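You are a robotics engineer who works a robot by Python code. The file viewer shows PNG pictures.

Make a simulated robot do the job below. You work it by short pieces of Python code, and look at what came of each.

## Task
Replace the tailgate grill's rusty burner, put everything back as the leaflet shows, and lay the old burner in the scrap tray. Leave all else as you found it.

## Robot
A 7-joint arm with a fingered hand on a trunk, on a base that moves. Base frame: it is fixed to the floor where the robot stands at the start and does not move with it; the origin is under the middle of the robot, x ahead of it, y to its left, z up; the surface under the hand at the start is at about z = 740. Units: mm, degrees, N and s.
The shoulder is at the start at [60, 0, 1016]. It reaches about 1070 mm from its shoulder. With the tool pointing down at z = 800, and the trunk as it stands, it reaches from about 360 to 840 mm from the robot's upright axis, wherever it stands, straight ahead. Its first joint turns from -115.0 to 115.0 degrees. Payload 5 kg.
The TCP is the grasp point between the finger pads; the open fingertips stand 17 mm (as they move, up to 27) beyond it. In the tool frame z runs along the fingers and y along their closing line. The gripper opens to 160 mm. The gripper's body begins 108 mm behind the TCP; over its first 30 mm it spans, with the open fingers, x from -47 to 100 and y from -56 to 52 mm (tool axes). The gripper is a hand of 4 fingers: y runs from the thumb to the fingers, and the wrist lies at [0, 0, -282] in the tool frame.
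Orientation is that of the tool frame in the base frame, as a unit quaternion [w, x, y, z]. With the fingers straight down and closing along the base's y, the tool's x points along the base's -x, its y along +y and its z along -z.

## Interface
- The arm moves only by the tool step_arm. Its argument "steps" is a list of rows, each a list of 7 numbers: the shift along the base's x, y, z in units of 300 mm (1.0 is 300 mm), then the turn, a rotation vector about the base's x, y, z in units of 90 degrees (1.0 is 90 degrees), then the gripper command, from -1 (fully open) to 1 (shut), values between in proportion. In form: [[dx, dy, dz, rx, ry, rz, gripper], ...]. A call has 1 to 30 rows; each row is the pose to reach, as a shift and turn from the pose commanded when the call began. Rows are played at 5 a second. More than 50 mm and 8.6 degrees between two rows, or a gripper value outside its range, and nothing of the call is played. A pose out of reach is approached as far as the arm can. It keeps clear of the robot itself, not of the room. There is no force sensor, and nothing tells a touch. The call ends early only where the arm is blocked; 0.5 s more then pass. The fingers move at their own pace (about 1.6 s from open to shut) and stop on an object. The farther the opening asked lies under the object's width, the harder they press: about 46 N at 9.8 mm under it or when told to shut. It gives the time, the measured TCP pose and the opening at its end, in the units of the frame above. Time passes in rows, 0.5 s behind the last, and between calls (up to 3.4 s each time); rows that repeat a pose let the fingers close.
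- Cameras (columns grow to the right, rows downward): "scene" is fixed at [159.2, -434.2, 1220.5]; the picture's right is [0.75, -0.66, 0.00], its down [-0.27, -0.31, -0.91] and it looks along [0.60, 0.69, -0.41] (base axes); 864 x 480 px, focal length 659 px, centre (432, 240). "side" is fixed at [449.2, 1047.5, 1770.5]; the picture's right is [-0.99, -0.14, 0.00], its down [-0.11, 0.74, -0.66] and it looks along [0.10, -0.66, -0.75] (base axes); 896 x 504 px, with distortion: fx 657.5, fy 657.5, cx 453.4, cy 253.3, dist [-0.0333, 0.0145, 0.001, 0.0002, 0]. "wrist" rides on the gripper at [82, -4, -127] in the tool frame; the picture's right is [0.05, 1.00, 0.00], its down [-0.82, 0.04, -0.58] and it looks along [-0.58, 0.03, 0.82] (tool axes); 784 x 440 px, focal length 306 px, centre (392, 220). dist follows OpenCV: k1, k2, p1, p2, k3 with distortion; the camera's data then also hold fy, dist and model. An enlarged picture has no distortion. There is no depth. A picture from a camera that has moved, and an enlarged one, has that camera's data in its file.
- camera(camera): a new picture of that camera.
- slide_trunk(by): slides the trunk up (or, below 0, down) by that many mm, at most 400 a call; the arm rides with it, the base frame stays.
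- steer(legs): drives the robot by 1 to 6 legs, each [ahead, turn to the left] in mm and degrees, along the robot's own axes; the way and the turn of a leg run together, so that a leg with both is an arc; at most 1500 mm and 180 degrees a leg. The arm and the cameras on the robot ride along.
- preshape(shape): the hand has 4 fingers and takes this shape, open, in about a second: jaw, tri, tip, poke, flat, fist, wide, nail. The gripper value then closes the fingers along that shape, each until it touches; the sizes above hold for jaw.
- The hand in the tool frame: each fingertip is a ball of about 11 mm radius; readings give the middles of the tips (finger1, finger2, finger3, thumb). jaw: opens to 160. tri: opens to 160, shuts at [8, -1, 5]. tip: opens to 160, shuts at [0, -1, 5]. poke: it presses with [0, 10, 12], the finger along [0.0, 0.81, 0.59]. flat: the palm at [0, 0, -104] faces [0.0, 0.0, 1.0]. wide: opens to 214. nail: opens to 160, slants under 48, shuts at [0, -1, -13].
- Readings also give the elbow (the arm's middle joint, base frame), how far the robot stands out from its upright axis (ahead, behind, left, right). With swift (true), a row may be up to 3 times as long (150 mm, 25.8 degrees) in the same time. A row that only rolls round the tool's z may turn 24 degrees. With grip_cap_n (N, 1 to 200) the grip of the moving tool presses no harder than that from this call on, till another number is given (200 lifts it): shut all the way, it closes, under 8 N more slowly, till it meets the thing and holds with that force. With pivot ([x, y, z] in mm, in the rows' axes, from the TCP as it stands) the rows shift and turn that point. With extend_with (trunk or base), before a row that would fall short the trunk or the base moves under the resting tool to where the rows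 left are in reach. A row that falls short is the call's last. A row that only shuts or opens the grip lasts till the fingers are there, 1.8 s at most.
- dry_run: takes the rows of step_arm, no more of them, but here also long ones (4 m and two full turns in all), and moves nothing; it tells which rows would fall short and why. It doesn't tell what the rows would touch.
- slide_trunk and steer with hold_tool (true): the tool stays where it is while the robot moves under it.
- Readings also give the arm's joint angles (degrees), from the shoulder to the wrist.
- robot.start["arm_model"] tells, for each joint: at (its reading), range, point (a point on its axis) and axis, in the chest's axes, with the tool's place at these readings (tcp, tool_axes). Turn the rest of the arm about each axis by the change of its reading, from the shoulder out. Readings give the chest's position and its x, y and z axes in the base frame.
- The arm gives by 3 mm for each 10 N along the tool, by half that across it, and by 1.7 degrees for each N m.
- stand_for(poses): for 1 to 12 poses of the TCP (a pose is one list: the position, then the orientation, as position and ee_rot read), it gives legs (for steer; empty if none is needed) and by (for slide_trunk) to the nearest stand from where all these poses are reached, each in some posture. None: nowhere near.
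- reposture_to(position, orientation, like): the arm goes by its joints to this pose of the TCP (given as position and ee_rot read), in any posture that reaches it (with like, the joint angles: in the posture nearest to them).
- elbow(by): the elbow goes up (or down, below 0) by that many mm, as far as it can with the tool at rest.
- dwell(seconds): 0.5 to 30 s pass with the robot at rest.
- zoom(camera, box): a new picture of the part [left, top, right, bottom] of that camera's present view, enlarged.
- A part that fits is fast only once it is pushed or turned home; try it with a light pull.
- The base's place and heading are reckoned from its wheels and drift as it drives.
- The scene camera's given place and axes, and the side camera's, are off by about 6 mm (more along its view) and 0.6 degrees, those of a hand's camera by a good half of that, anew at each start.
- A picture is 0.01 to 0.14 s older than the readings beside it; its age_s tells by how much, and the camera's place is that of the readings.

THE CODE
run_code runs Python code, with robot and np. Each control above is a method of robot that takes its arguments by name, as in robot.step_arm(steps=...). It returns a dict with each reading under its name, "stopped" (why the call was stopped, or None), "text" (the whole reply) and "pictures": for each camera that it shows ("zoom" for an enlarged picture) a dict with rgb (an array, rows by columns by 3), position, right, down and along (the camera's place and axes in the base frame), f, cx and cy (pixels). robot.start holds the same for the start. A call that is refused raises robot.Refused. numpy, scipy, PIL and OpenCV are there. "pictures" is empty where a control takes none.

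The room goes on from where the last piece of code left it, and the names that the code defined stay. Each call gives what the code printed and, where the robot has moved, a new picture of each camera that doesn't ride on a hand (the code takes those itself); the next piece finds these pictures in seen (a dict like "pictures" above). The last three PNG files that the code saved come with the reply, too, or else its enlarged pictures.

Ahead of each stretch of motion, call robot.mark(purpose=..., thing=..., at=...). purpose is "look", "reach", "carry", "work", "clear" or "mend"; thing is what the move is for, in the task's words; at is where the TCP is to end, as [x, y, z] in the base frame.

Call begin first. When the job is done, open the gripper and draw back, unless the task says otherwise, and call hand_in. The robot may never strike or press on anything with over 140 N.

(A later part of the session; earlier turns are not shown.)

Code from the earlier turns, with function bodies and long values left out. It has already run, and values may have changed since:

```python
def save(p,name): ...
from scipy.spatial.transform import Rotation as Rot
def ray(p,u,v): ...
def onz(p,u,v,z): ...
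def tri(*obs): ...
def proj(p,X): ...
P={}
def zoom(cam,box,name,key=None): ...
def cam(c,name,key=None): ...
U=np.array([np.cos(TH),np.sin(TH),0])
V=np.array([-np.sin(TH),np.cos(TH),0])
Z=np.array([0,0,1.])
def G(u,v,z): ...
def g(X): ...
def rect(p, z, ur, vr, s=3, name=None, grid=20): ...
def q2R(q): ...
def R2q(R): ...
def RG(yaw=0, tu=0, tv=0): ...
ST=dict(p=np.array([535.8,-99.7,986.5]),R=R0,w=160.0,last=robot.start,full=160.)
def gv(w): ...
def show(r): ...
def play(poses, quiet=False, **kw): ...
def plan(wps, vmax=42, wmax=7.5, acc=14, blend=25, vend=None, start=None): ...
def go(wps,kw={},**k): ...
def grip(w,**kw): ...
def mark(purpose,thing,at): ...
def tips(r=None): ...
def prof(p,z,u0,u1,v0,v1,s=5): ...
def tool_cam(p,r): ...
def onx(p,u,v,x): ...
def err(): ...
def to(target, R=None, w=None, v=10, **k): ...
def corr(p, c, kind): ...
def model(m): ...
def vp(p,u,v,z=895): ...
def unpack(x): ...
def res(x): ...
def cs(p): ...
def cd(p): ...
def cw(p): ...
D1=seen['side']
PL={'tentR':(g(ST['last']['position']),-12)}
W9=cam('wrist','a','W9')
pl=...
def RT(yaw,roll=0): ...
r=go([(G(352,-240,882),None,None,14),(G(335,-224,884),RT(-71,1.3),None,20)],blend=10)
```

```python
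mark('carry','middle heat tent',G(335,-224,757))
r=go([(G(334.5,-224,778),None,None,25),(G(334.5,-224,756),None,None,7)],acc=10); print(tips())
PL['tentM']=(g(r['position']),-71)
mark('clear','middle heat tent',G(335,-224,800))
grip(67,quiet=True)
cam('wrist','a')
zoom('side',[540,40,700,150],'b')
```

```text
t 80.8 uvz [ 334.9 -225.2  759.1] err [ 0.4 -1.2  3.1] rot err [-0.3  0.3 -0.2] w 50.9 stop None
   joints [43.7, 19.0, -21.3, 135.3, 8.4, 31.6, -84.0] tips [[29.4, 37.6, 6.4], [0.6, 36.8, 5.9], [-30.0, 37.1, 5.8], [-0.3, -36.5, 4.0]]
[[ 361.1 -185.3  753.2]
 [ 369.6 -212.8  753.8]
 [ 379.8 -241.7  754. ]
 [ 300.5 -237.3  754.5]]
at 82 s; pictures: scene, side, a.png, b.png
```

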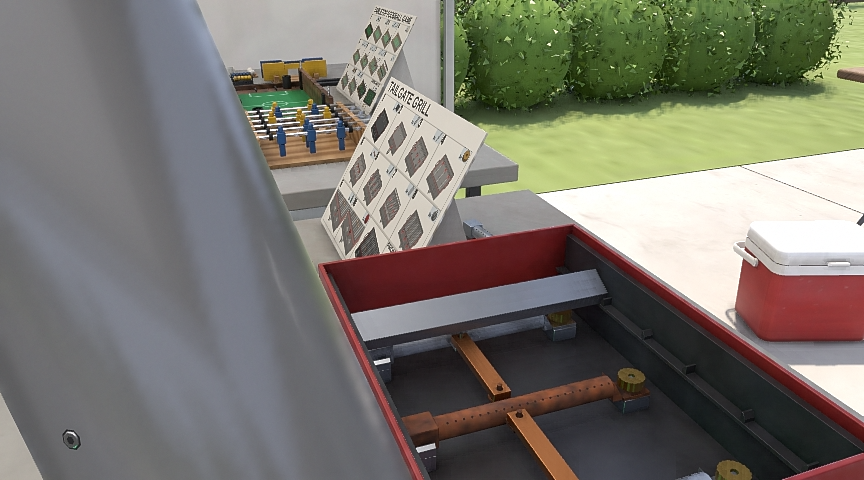

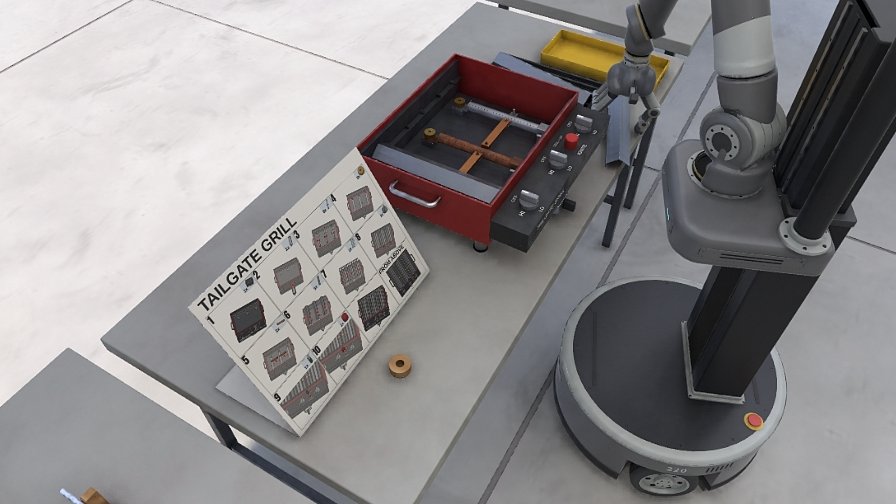

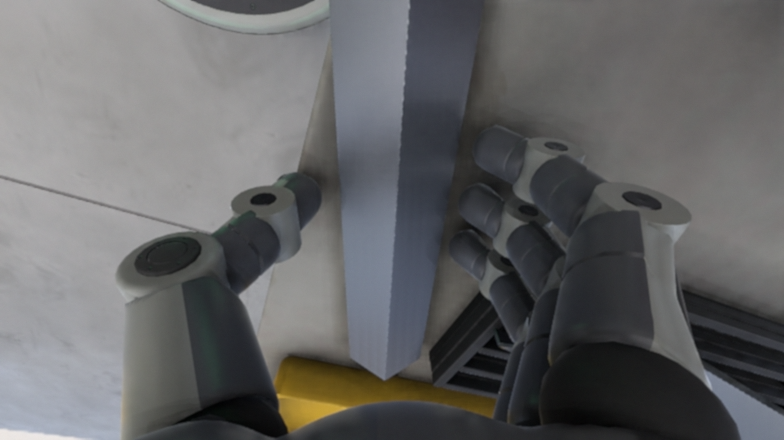

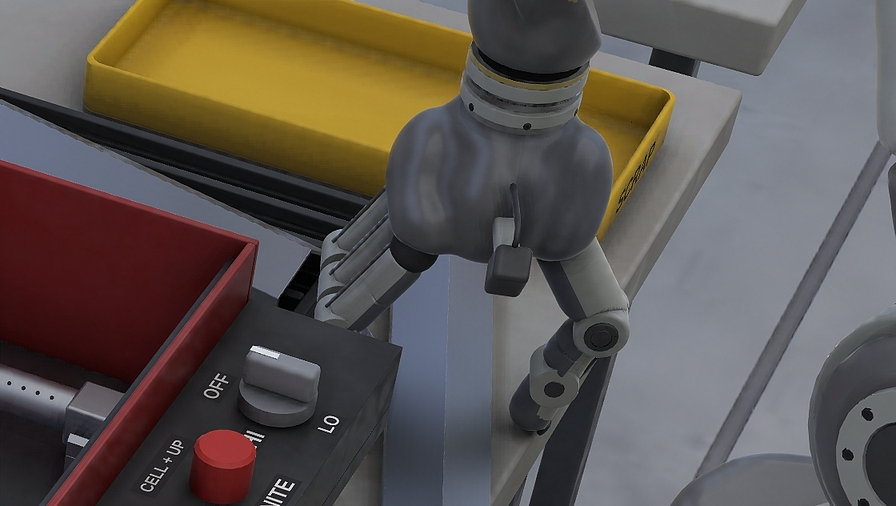

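```python
mark('reach','left heat tent',G(578,253,856))
r=go([(G(334.5,-224,900),None,67),(G(400,-100,945),RT(-55,1.3),67),(G(578,253,940),RT(0,1.3),67),(G(578,253,884),None,67,20)],blend=50);print(tips())
W11=cam('wrist','a','W11')
rect(cw(W11),852.8,(480,760),(20,340),3,'b',10)
zoom('scene',[390,330,670,480],'c','s11')
```

```text
t 87.2 uvz [576.4 253.2 885.3] err [-1.6  0.2  1.3] rot err [-0.   0.  -0.1] w 66.7 stop None
   joints [3.5, 27.5, 7.1, 94.6, -21.1, 67.6, -82.9] tips [[30.2, 43.5, 6.3], [0.1, 44.5, 7.1], [-30.4, 43.7, 7.0], [-0.4, -46.2, 4.1]]
[[546.2 296.8 880. ]
 [576.3 297.8 879.2]
 [606.8 297.  879.3]
 [576.7 207.1 880.2]]
at 87 s; pictures: scene, side, a.png, b.png, c.png
```

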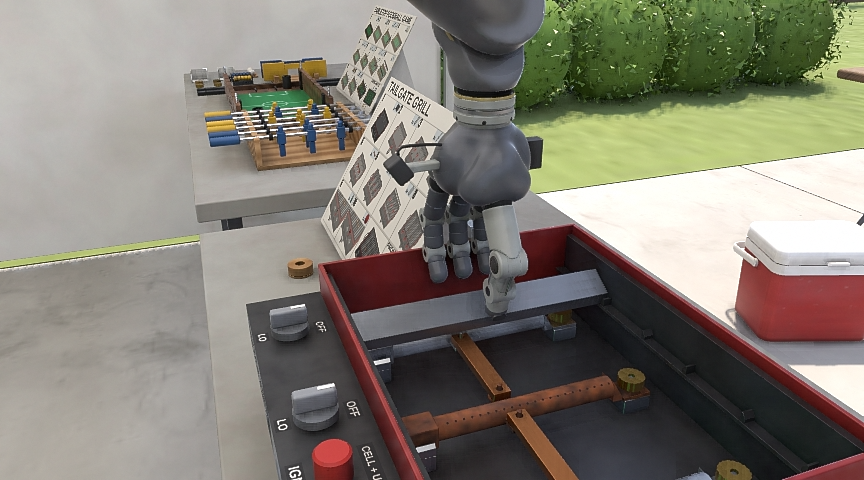

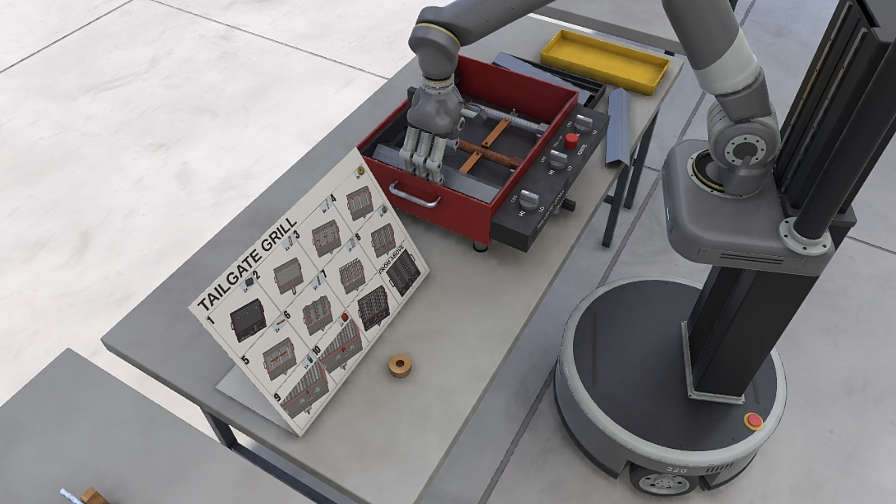

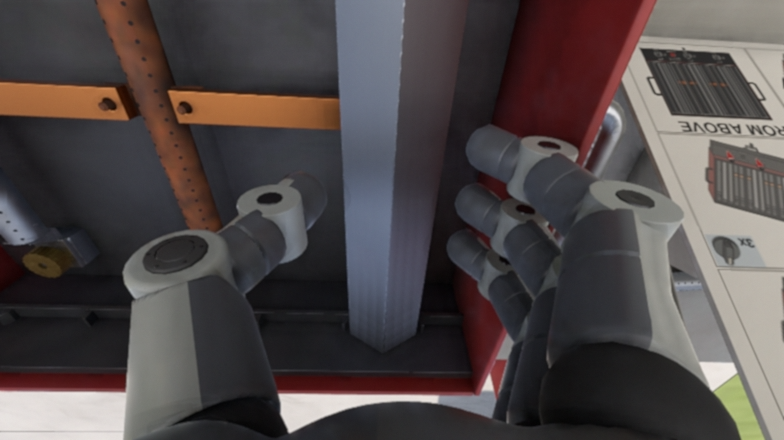

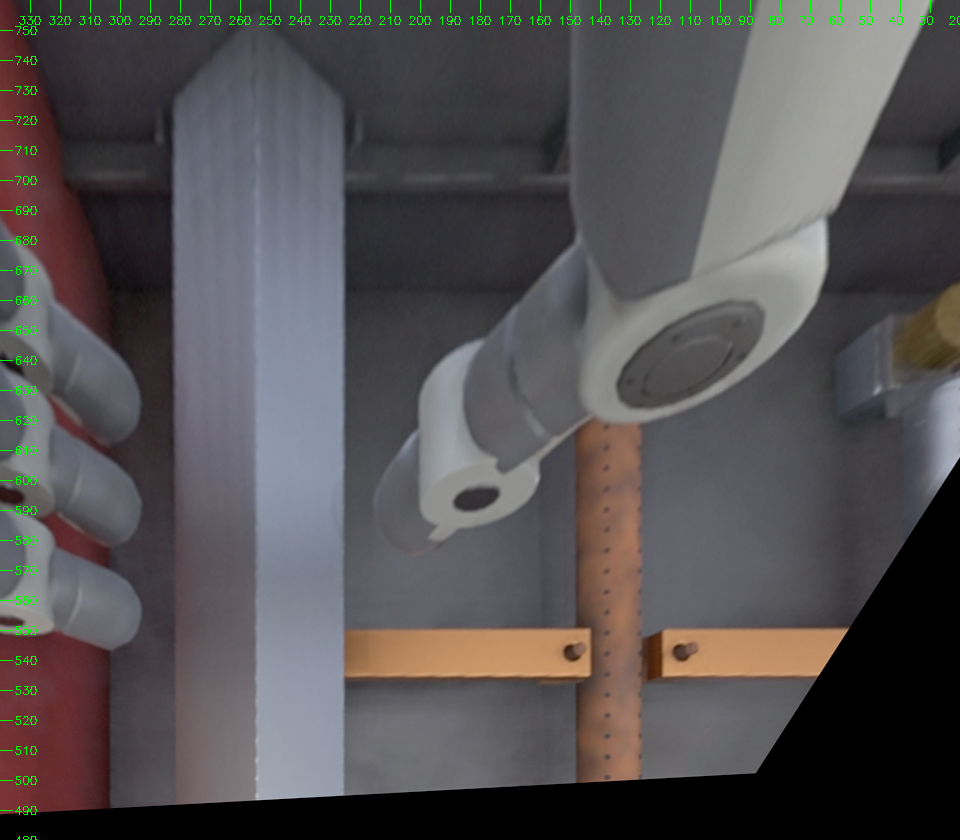

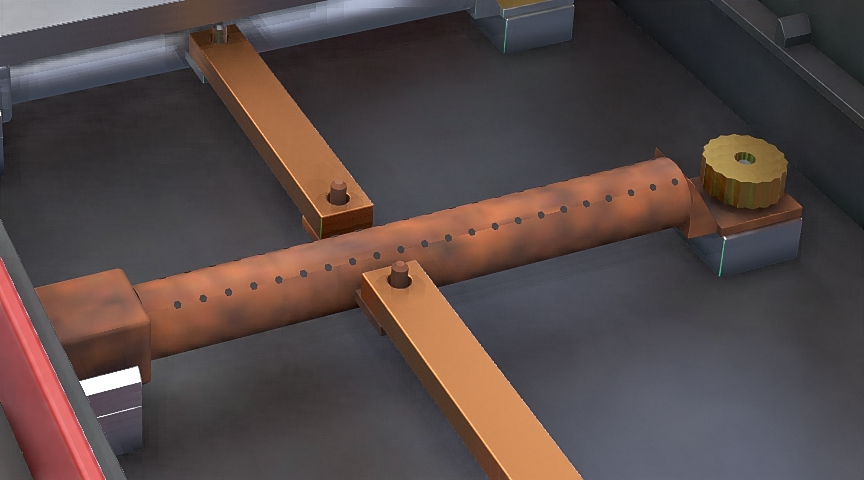

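```python
r=to(G(578.5,254.3,856.5),v=14); print(tips())
r=play([(ST['p'],ST['R'],44)],grip_cap_n=25); print(tips())
PL['tentL_from']=g(r['position'])
mark('carry','left heat tent',G(333,510,758))
pl=plan([(ST['p']+Z*90,None,None,22),(G(333,510,940),RT(-90,1.3),None,40),(G(333,510,778),None,None,34),(G(333,510,757),None,None,7)],acc=10,blend=25)
print(len(pl))
if r['gripper_width']>48:
    r=play(pl); print(tips())
    PL['tentL']=(g(r['position']),-90)
    cam('wrist','a')
    zoom('scene',[340,310,500,480],'b','s12')
    zoom('side',[405,85,555,170],'c','d7')
```

```text
t 88.2 uvz [579.8 251.9 858.3] err [-0.3 -2.2  3.1] rot err [ 0.5 -0.1 -0.1] w 66.0 stop None
   joints [4.1, 29.6, 7.3, 95.7, -19.6, 63.3, -82.0] tips [[30.7, 42.8, 6.2], [0.3, 43.7, 7.1], [-29.6, 42.6, 7.4], [-0.4, -46.2, 4.1]]
[[549.2 294.9 853.4]
 [579.6 295.8 852.6]
 [609.5 294.7 852.3]
 [580.2 205.9 852.8]]
t 89.1 uvz [579.8 252.9 856.2] err [-0.3 -1.3  1. ] rot err [ 0.1  0.  -0. ] w 52.2 stop None
   joints [3.8, 29.8, 7.2, 95.6, -19.9, 63.4, -81.7] tips [[29.8, 35.5, 5.5], [-0.5, 36.1, 6.2], [-30.2, 35.7, 5.7], [0.5, -37.0, 3.2]]
[[550.  288.5 851.6]
 [580.3 289.1 850.9]
 [610.  288.7 851.4]
 [579.3 216.  852.1]]
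27
t 94.8 uvz [333.2 509.  758.7] err [ 0.2 -1.   1.7] rot err [0.3 0.1 0.2] w 52.0 stop None
   joints [-39.1, 36.5, 0.5, 100.9, -14.5, 48.6, 49.2] tips [[29.8, 35.5, 5.5], [-0.5, 36.1, 6.2], [-30.2, 35.7, 5.7], [0.5, -37.0, 3.2]]
[[368.7 538.9 754.1]
 [369.4 508.6 753.2]
 [369.1 478.9 753.6]
 [296.2 509.3 754.7]]
at 95 s; pictures: scene, side, a.png, b.png, c.png
```

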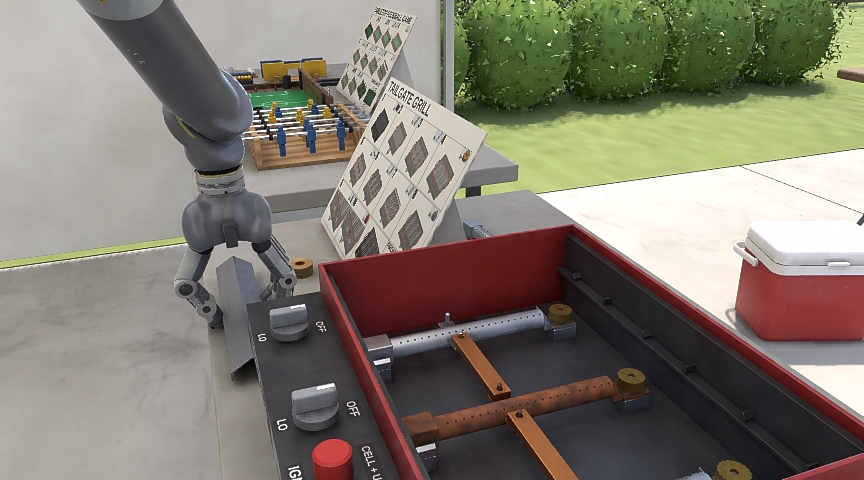

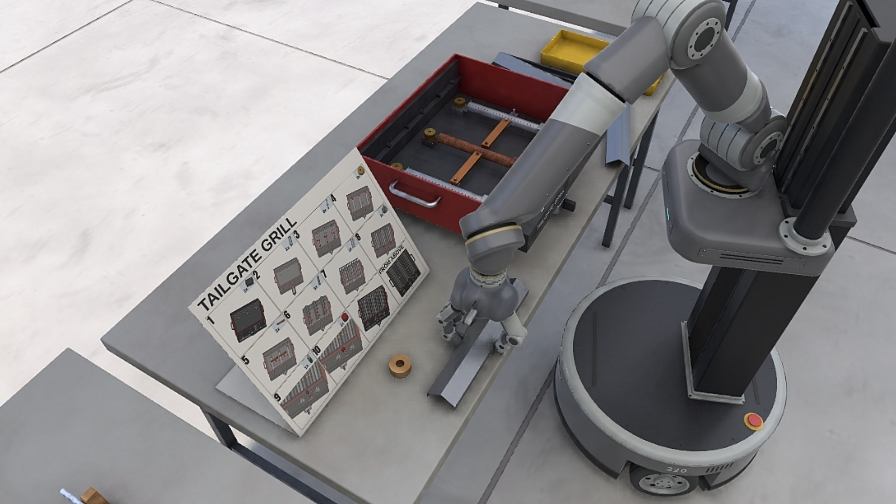

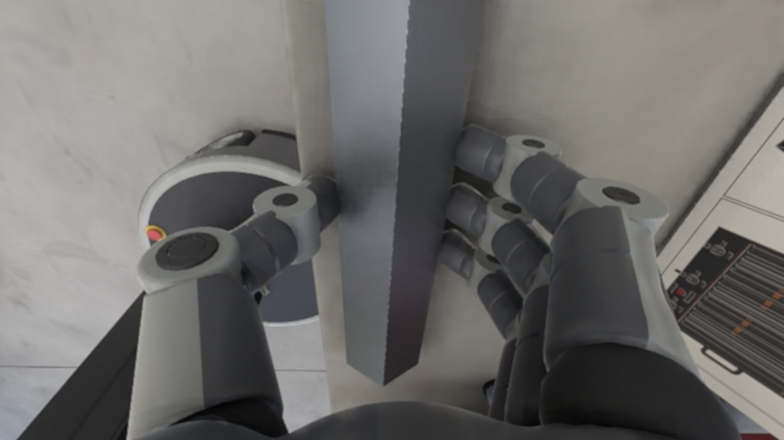

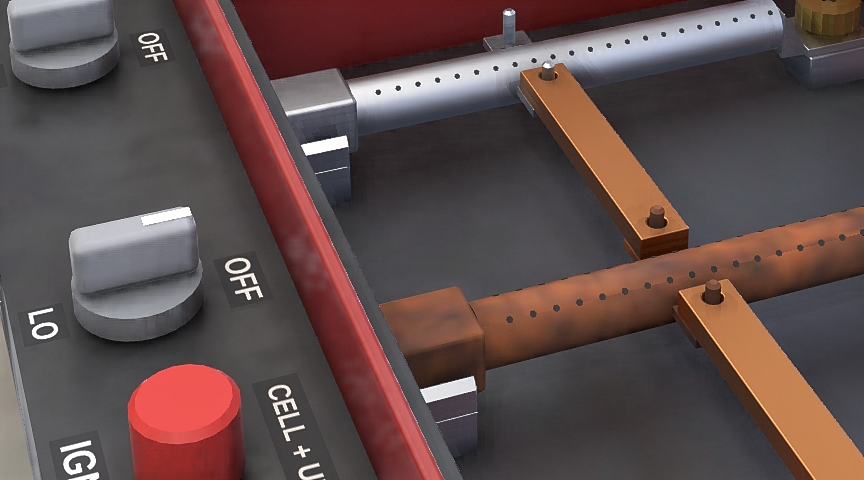

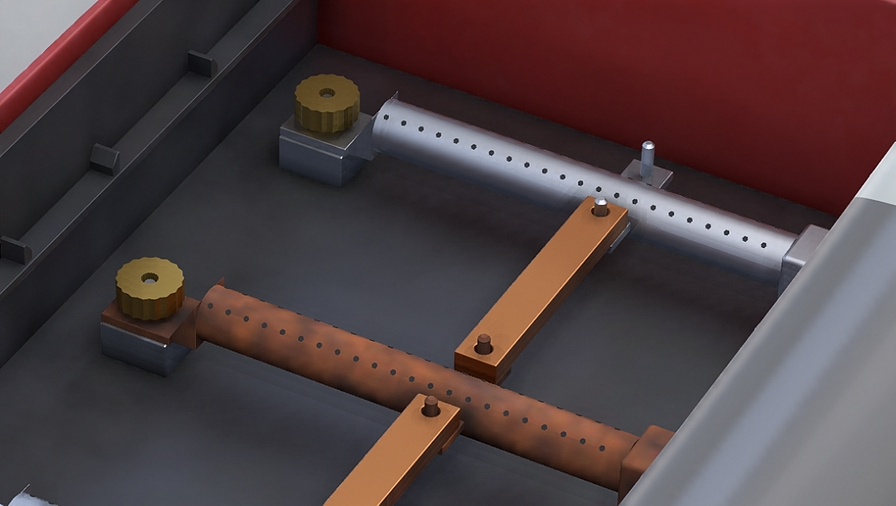

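```python
s11=cs(P['s11']);d7=cd(P['d7']);s12=cs(P['s12'])
def T(n,*o):
    X,e=tri(*o);print(n,g(X),e);return g(X)
T('nut top',(s11,744,158),(d7,150,279))
T('pin L top',(s11,338,185),(d7,431,400));T('pin R top',(s11,400,267),(d7,484,338))
T('hole L',(s11,338,200),(d7,431,410));T('hole R',(s11,400,281),(d7,484,348))
T('stripR f',(s11,363,273),(d7,497,366));T('stripR b',(s11,416,261),(d7,455,352))
T('stripL f',(s11,321,217),(d7,461,407));T('stripL b',(s11,372,205),(d7,418,394))
def onv(p,u,v,vv):
    o,d=ray(p,u,v);return g(o+d*(vv-o@V)/(d@V))
def onu(p,u,v,uu):
    o,d=ray(p,u,v);return g(o+d*(uu-o@U)/(d@U))
print('strip bottom',onu(s11,321,238,540.5),onu(s11,321,217,540.5))
for n,p,u,v,vv in [('brk bot fr',s11,721,275,97),('brk top fr',s11,723,238,97),('tab top fr',s11,722,228,97),('tab top br',s11,803,208,97),('brk bot fl',d7,166,375,130),('tab top bl',d7,101,313,130),('nut bottom',s11,750,208,101),('nut top edge',s11,750,181,101),
   ('block top br',s11,146,318,100),('block top bl',s11,123,268,126.5),('block bot br',s11,150,380,100),('cradle top',s11,138,366,98),('cradle floor',s11,141,448,92),('tube end top',s11,668,156,113.4),('tube top',s11,250,259,115),('tube bot',s11,250,333,106)]:
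    print(n,onv(p,u,v,vv))
print('nut edges',g(onz(s11,701,160,838)),g(onz(s11,788,156,838)))
T('pin on left burner',(s12,547,66),(cw(W11),400,0)) if 0 else None
print('left burner pin',g(onz(s12,547,66,835)),'right burner pin',g(onz(d7,601,203,835)))
```

```text
nut top [683.8 113.8 824.2] [0.0, 0.0]
pin L top [549.1 134.7 833.8] [0.2, 0.2]
pin R top [549.1  92.7 833.7] [0.1, 0.1]
hole L [549.2 134.2 828.6] [0.3, 0.3]
hole R [549.1  92.4 828.8] [0.0, 0.0]
stripR f [540.3  99.3 828.8] [0.3, 0.3]
stripR b [557.9  99.4 828.3] [0.1, 0.1]
stripL f [540.2 127.6 829.1] [0.2, 0.2]
stripL b [557.9 128.3 828.5] [0.3, 0.3]
strip bottom [540.5 128.  820.7] [540.5 128.5 828.2]
brk bot fr [667.3  97.  794.5]
brk top fr [666.1  97.  809.3]
tab top fr [665.2  97.  813.5]
tab top br [695.7  97.  813.2]
brk bot fl [667.7 130.  794.8]
tab top bl [696.5 130.  813.8]
nut bottom [678.3 101.  814.9]
nut top edge [676.8 101.  825.7]
block top br [472.7 100.  831.4]
block top bl [475.2 126.5 828.4]
block bot br [473.9 100.  808.6]
cradle top [469.5  98.  816.7]
cradle floor [468.1  92.  792.1]
tube end top [653.9 113.4 832.6]
tube top [511.1 115.  830.4]
tube bot [507.6 106.  811. ]
nut edges [657.6 101.8 838. ] [684.2  94.1 838. ]
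left burner pin [547.8 230.  835. ] right burner pin [547.4  -2.  835. ]
at 95 s; pictures: none, as the robot has not moved
```

```python
mark('clear','left heat tent',G(333,509,800))
grip(67,quiet=True)
mark('reach','left carry-over strip',G(548,183.3,824))
r=go([(G(333,509,900),None,67),(G(390,400,950),None,90),(G(548,183.3,935),RT(-90,1.5),140)],blend=50)
r=robot.preshape(shape='nail');ST['w']=160;ST['last']=r
pl=plan([(G(548,183.3,850),None,18,8)],acc=6)
pl=[(p,R,max(18,160-(i+1)*18)) for i,(p,R,w) in enumerate(pl)];print(len(pl))
r=play(pl);print(tips())
W12=cam('wrist','a','W12')
rect(cw(W12),828.6,(480,700),(0,280),3,'b',10)
zoom('scene',[400,290,580,390],'c')
```

```text
t 100.0 uvz [546.8 179.8 934.6] err [-1.2 -3.5 -0.4] rot err [ 0.  -0.1 -0.2] w 138.7 stop None
   joints [-7.2, 16.8, -12.4, 102.8, -15.6, 69.8, -4.2] tips [[29.5, 80.0, 5.9], [-0.7, 80.4, 6.0], [-30.2, 80.0, 5.8], [0.1, -83.5, 3.9]]
12
t 103.8 uvz [548.5 183.9 848.5] err [ 0.5  0.6 -1.5] rot err [-0.   0.  -0.2] w 21.2 stop None
   joints [-6.6, 23.3, -11.4, 107.6, -9.7, 56.3, -0.7] tips [[30.4, 125.4, -14.4], [-0.1, 20.5, -12.3], [-29.6, 124.1, -14.1], [-0.3, -23.8, -14.0]]
[[673.6 213.9 866.1]
 [568.7 183.8 861.3]
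 [672.1 153.9 865.9]
 [524.4 183.7 861.9]]
at 104 s; pictures: scene, side, a.png, b.png, c.png
```

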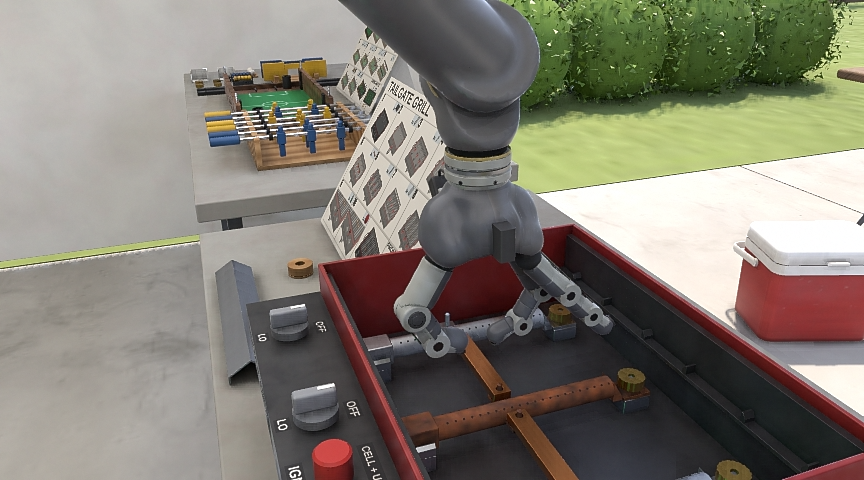

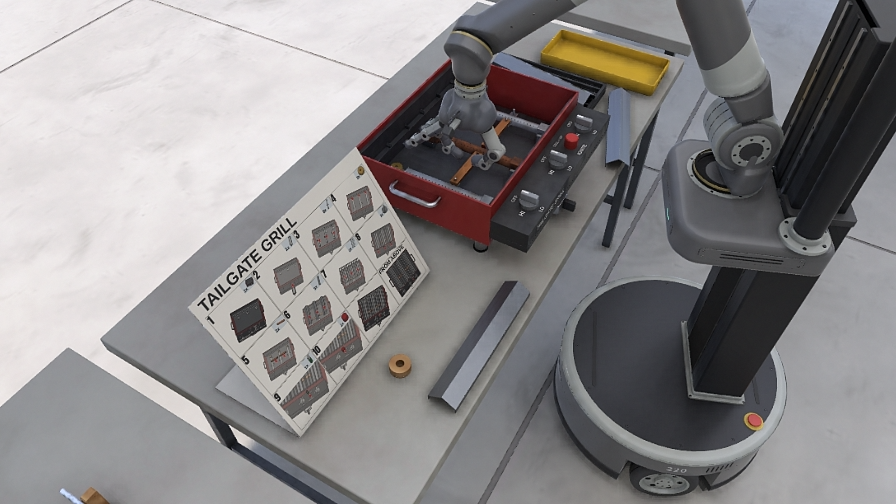

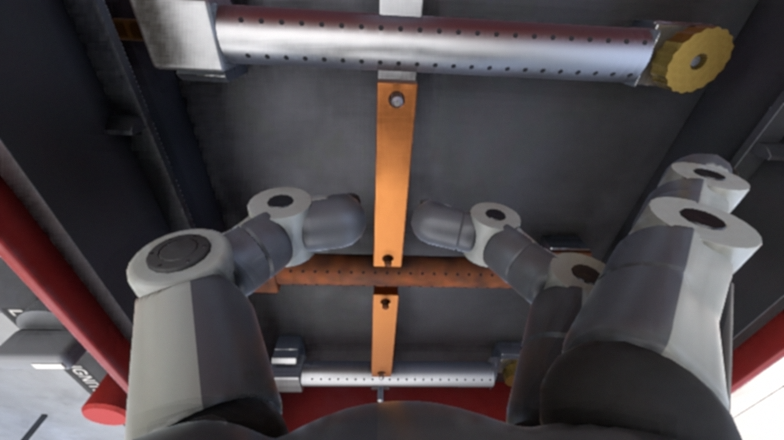

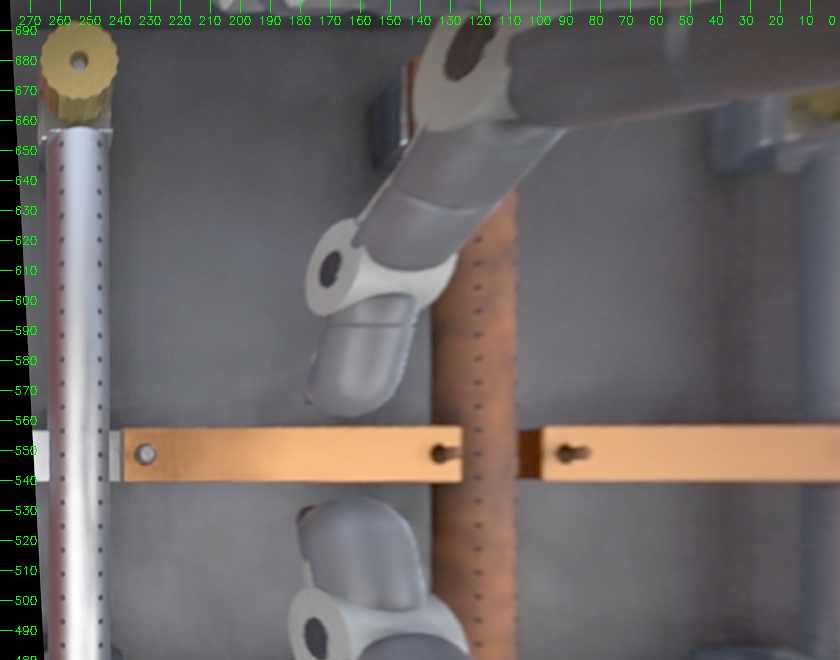

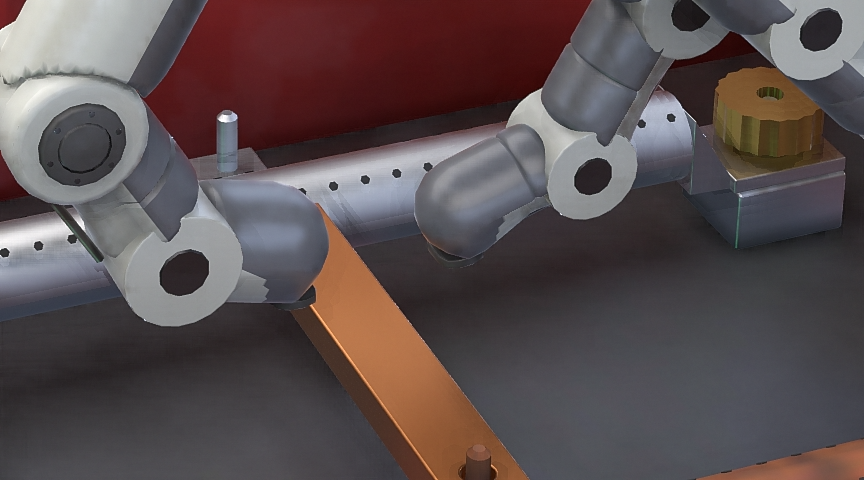

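```python
r=to(G(548,183.3,826),v=10);print(tips())
r=play([(ST['p'],ST['R'],0)],grip_cap_n=15);print(tips())
zoom('scene',[400,310,544,390],'b')
mark('carry','left carry-over strip',G(437,430,747))
r=go([(ST['p']+Z*24,None,None,6)]);print(tips())
cam('wrist','a')
zoom('scene',[400,290,580,390],'c')
```

```text
t 104.8 uvz [545.5 181.9 828.3] err [-1.9 -0.8  0.8] rot err [-0.   0.  -0.2] w 17.8 stop None
   joints [-6.2, 24.9, -11.0, 108.9, -8.2, 52.9, -0.1] tips [[30.1, 123.2, -12.9], [-0.3, 18.9, -11.6], [-29.9, 122.4, -13.6], [-0.2, -21.5, -13.5]]
[[668.5 211.6 844.4]
 [564.1 181.5 840.4]
 [667.4 151.6 845.1]
 [523.7 181.8 841.2]]
t 105.9 uvz [548.4 182.7 829.2] err [ 0.9 -0.   1.7] rot err [-0.1 -0.1 -0.2] w 11.1 stop None
   joints [-6.2, 24.9, -11.1, 108.8, -8.2, 52.9, -0.1] tips [[30.1, 119.8, -9.3], [-0.7, 15.8, -11.9], [-30.8, 115.0, -6.2], [0.3, -18.5, -13.1]]
[[668.  212.4 841.8]
 [563.8 181.9 841.5]
 [663.  151.5 838.6]
 [529.5 183.1 841.8]]
t 107.3 uvz [548.7 182.5 852.3] err [ 1.2 -0.2  0.8] rot err [-0.1 -0.1 -0.2] w 8.7 stop None
   joints [-6.4, 23.0, -11.4, 107.7, -9.9, 56.6, -0.9] tips [[29.5, 97.2, 3.9], [0.0, 15.3, -11.6], [-30.1, 102.4, 0.4], [0.3, -18.5, -13.1]]
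[[646.1 211.7 851. ]
 [563.7 182.5 864.3]
 [651.  152.  854.8]
 [529.9 182.9 864.9]]
at 107 s; pictures: scene, side, b.png, a.png, c.png
```

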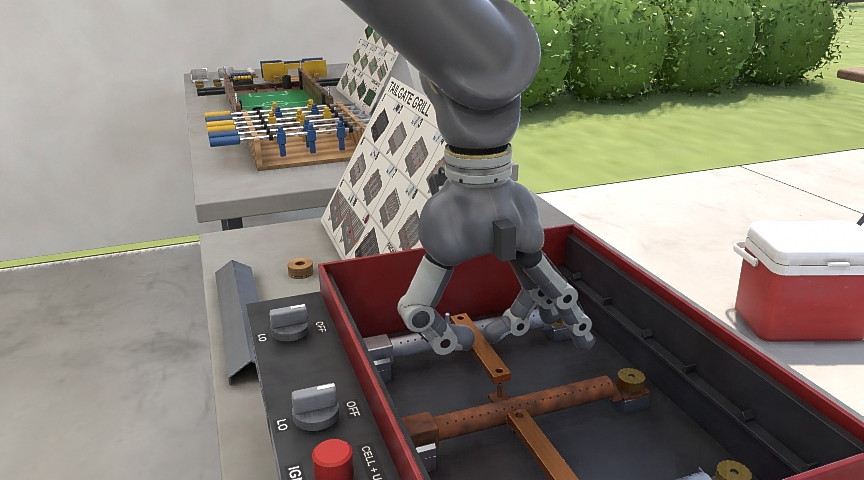

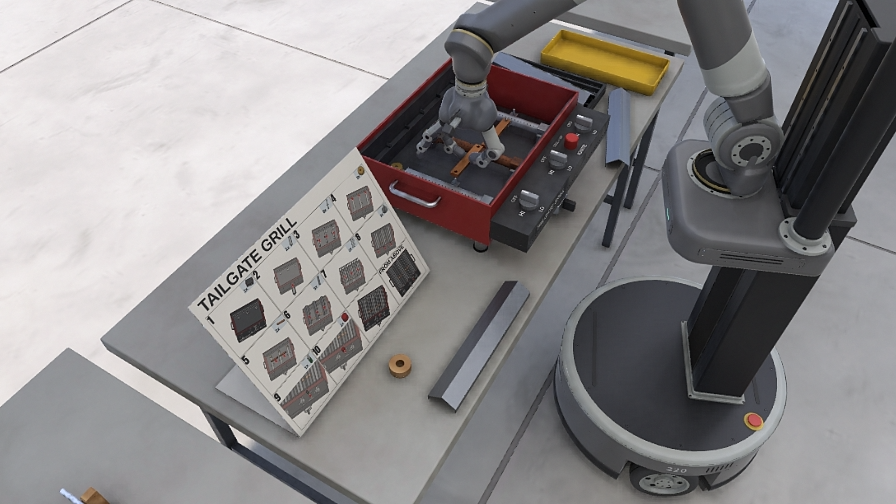

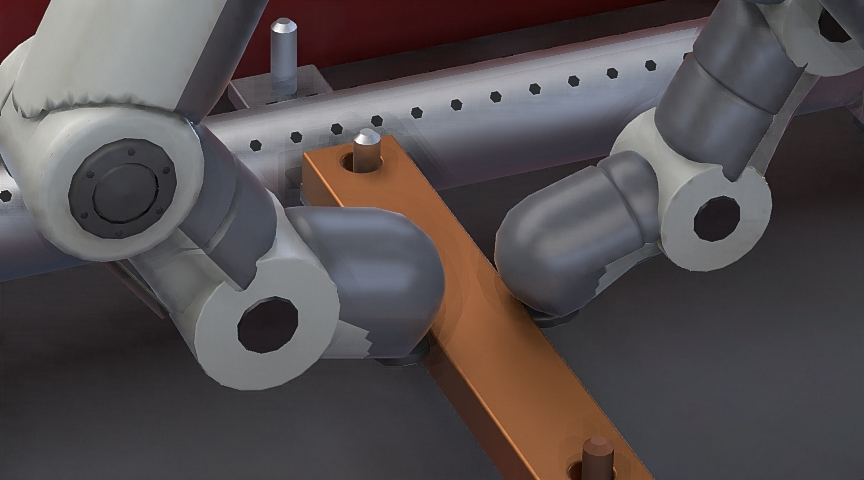

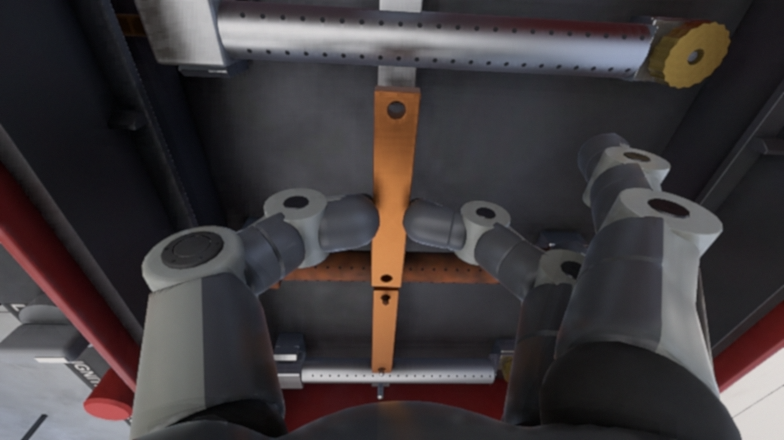

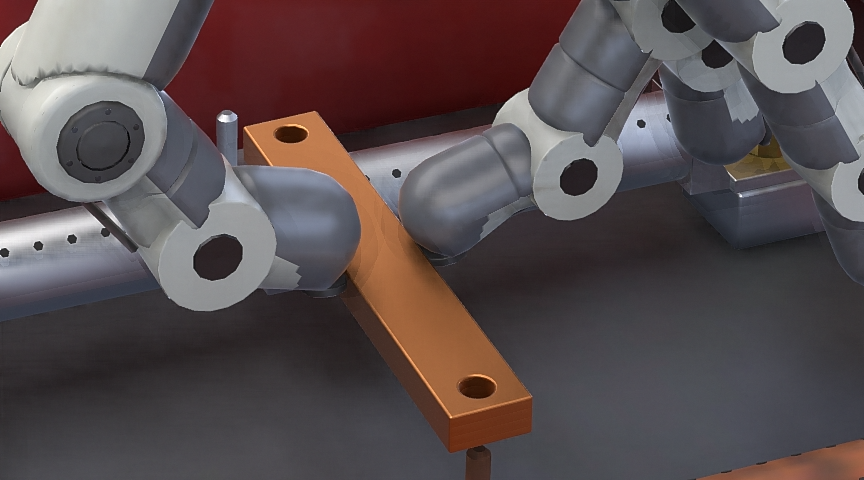

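```python
pl=plan([(G(548,183,935),None,None,25),(G(440,465,930),RT(0,5.5),None,40),(G(440,470,768),None,None,34),(G(440,470,748),None,None,6)],acc=10,blend=25)
print(len(pl)); r=play(pl);print(tips())
cam('wrist','a')
zoom('side',[380,240,540,330],'b')
```

```text
27
t 113.1 uvz [440.4 470.4 748.2] err [0.4 0.4 0.2] rot err [ 0.  -0.1 -0.1] w 8.6 stop None
   joints [-18.8, 39.6, 9.8, 98.3, -15.6, 44.7, -51.1] tips [[30.0, 95.5, 3.2], [0.0, 15.3, -11.6], [-30.2, 95.2, 4.0], [0.3, -18.5, -13.1]]
[[410.5 565.8 754.1]
 [440.4 484.5 761.2]
 [470.7 565.5 753.4]
 [440.1 450.8 759.5]]
at 113 s; pictures: scene, side, a.png, b.png
```

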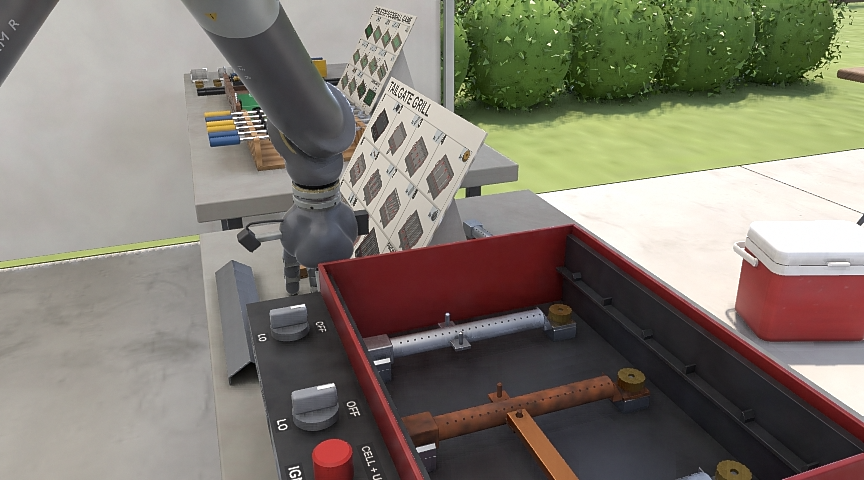

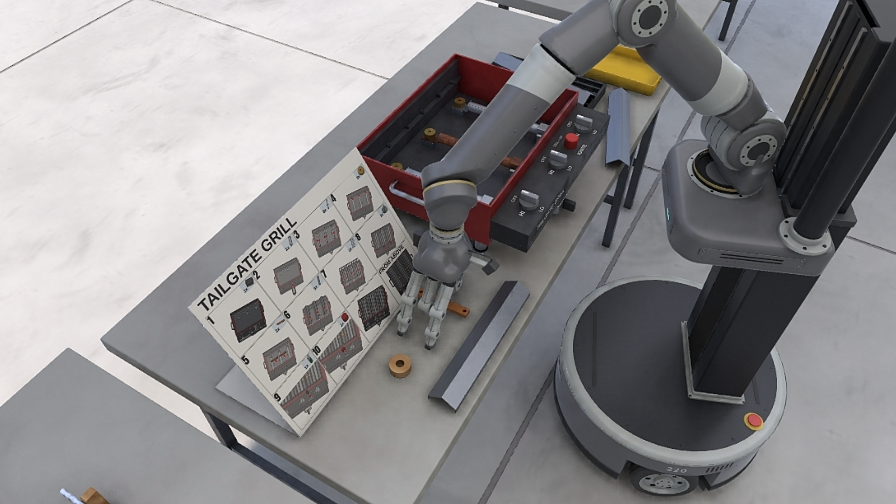

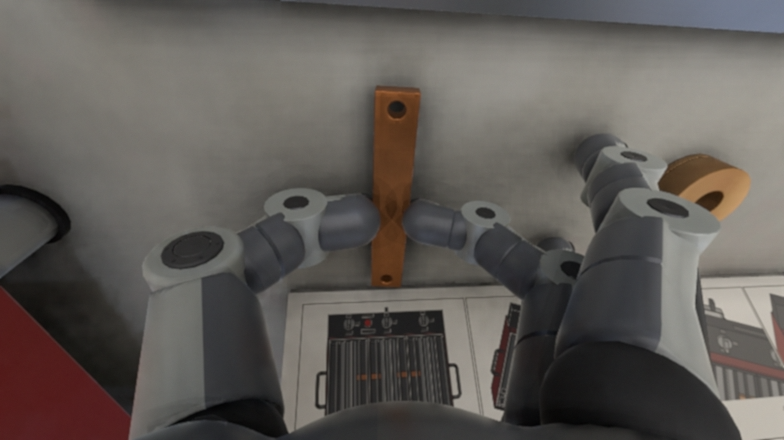

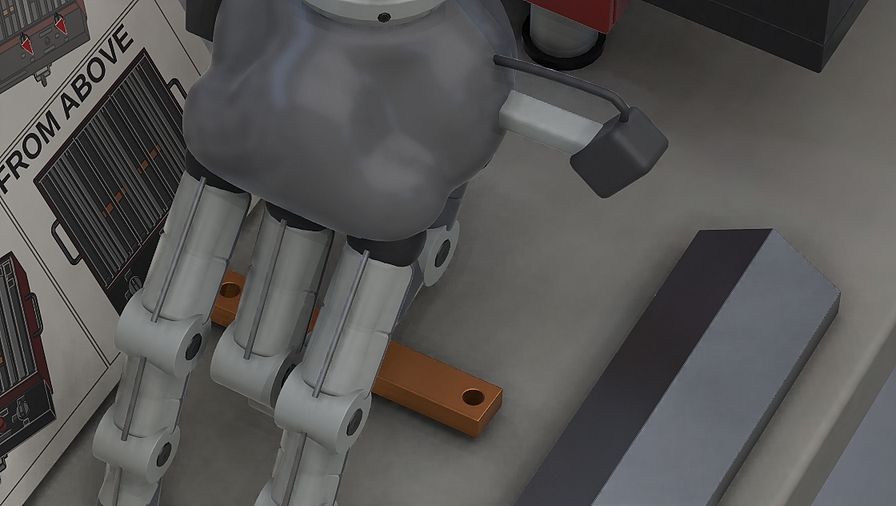

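```python
PL['stripL']=(g(ST['last']['position']),0)
mark('clear','left carry-over strip',G(440,470,790))
grip(19,quiet=True)
mark('reach','right carry-over strip',G(548,43.9,826))
r=go([(G(440,468,900),None,19),(G(460,380,945),RT(-15,4),19),(G(548,43.9,935),RT(-90,1.5),19),(G(548,43.9,848),None,19,22)],blend=45);print(tips())
W13=cam('wrist','a','W13')
rect(cw(W13),828.6,(480,700),(-100,180),3,'b',10)
zoom('side',[380,240,540,330],'c','d8')
```

```text
t 119.3 uvz [548.4  42.7 847.5] err [ 0.4 -1.2 -0.5] rot err [0.1 0.2 0.2] w 19.0 stop None
   joints [7.1, 20.5, -13.9, 112.6, -7.4, 53.9, -17.8] tips [[29.8, 123.4, -14.9], [-0.3, 19.5, -11.1], [-29.9, 123.8, -14.3], [0.0, -22.8, -14.1]]
[[671.3  73.  865.2]
 [567.7  42.5 859. ]
 [672.   13.3 864.6]
 [525.3  42.6 861.1]]
at 119 s; pictures: scene, side, a.png, b.png, c.png
```

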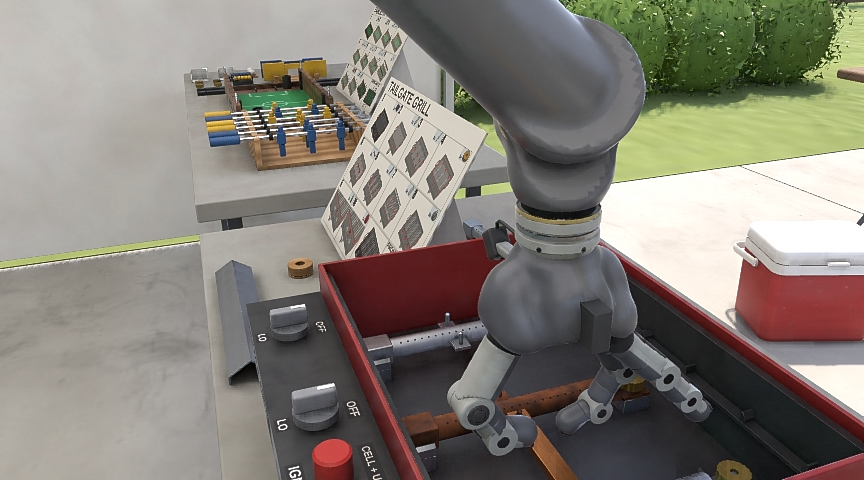

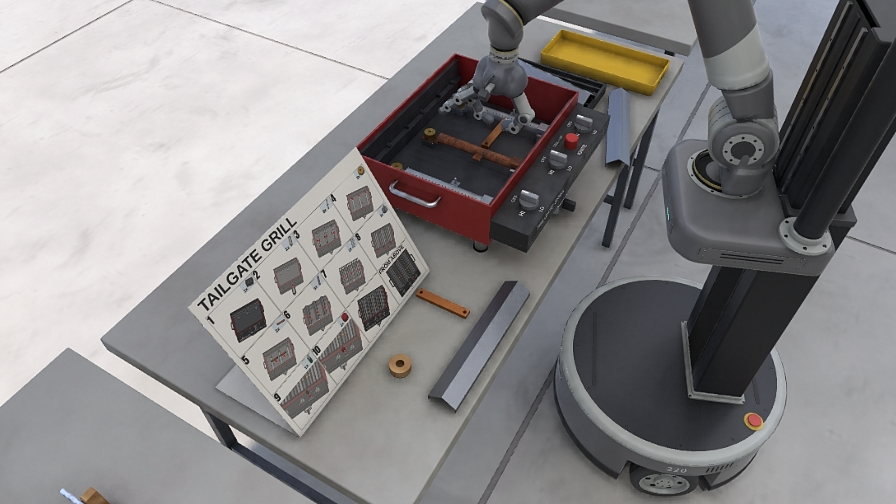

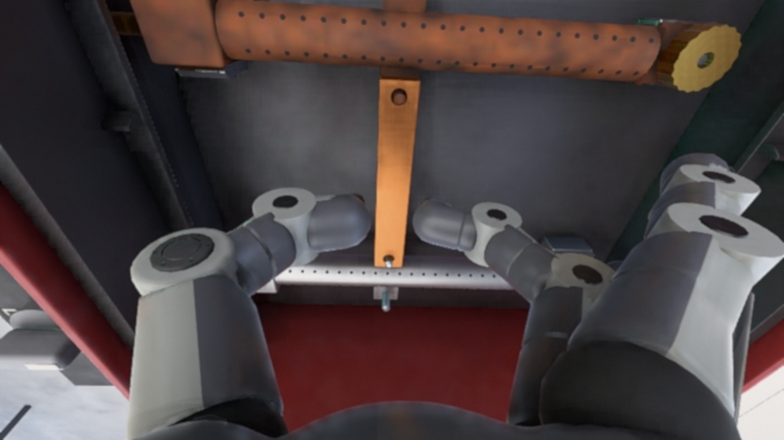

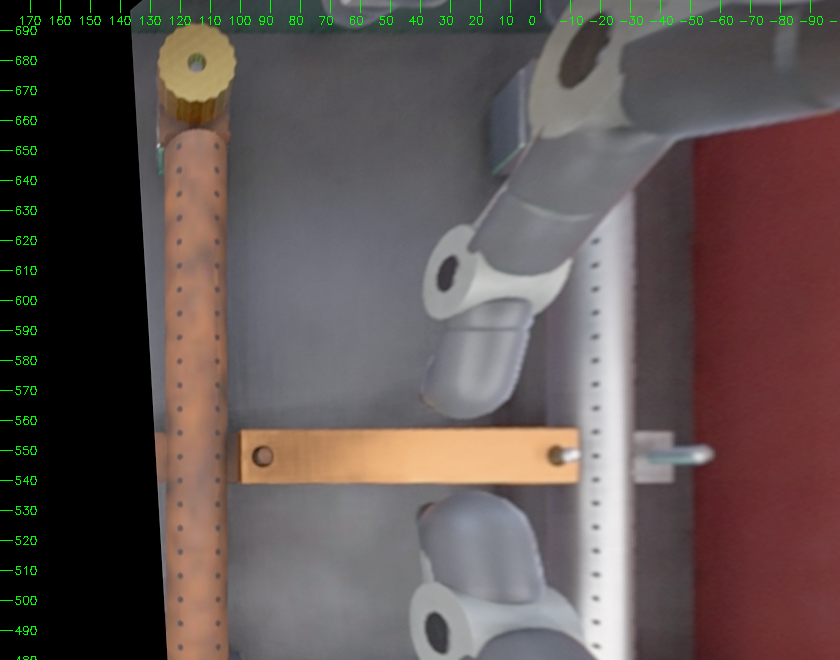

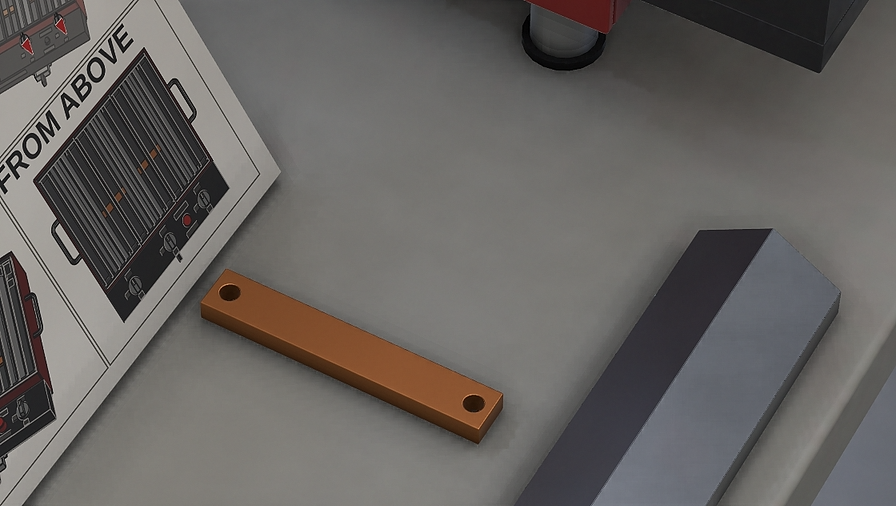

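```python
r=to(G(548.6,43.9,825.3),v=10);print(tips())
r=play([(ST['p'],ST['R'],0)],grip_cap_n=15);print(tips())
mark('carry','right carry-over strip',G(440,428,747))
r=go([(ST['p']+Z*24,None,None,6)]);print(tips())
cam('wrist','a')
zoom('wrist',[640,0,784,110],'b')
zoom('wrist',[80,0,280,112],'c')
```

```text
t 120.4 uvz [549.7  45.7 824.7] err [ 1.5  0.7 -1.1] rot err [0.1 0.2 0.2] w 19.0 stop None
   joints [7.4, 22.8, -13.4, 113.1, -5.7, 50.6, -17.2] tips [[29.8, 123.4, -14.9], [-0.3, 19.5, -11.1], [-29.9, 123.8, -14.3], [0.0, -22.8, -14.1]]
[[672.6  76.  842.4]
 [569.   45.5 836.2]
 [673.3  16.3 841.8]
 [526.6  45.6 838.3]]
t 121.5 uvz [549.9  45.8 825.2] err [ 1.7  0.8 -0.6] rot err [0.1 0.2 0.2] w 12.7 stop None
   joints [7.4, 22.8, -13.4, 113.1, -5.7, 50.7, -17.2] tips [[30.0, 113.1, -5.8], [0.2, 15.7, -13.0], [-30.2, 113.6, -5.5], [0.0, -18.9, -15.0]]
[[662.7  76.2 833.6]
 [565.3  46.  838.6]
 [663.5  16.  833.2]
 [530.7  45.7 839.8]]
t 122.9 uvz [548.4  45.1 850.6] err [0.2 0.  0.8] rot err [0.3 0.1 0.1] w 8.3 stop None
   joints [7.0, 20.4, -13.8, 112.2, -7.7, 54.4, -17.6] tips [[30.9, 96.4, 4.7], [-0.6, 14.9, -10.1], [-29.7, 95.6, 3.9], [-0.6, -19.3, -13.8]]
[[644.8  76.1 848.5]
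 [563.   44.5 861.1]
 [644.   15.5 849. ]
 [528.7  44.4 863.9]]
at 123 s; pictures: scene, side, a.png, b.png, c.png
```

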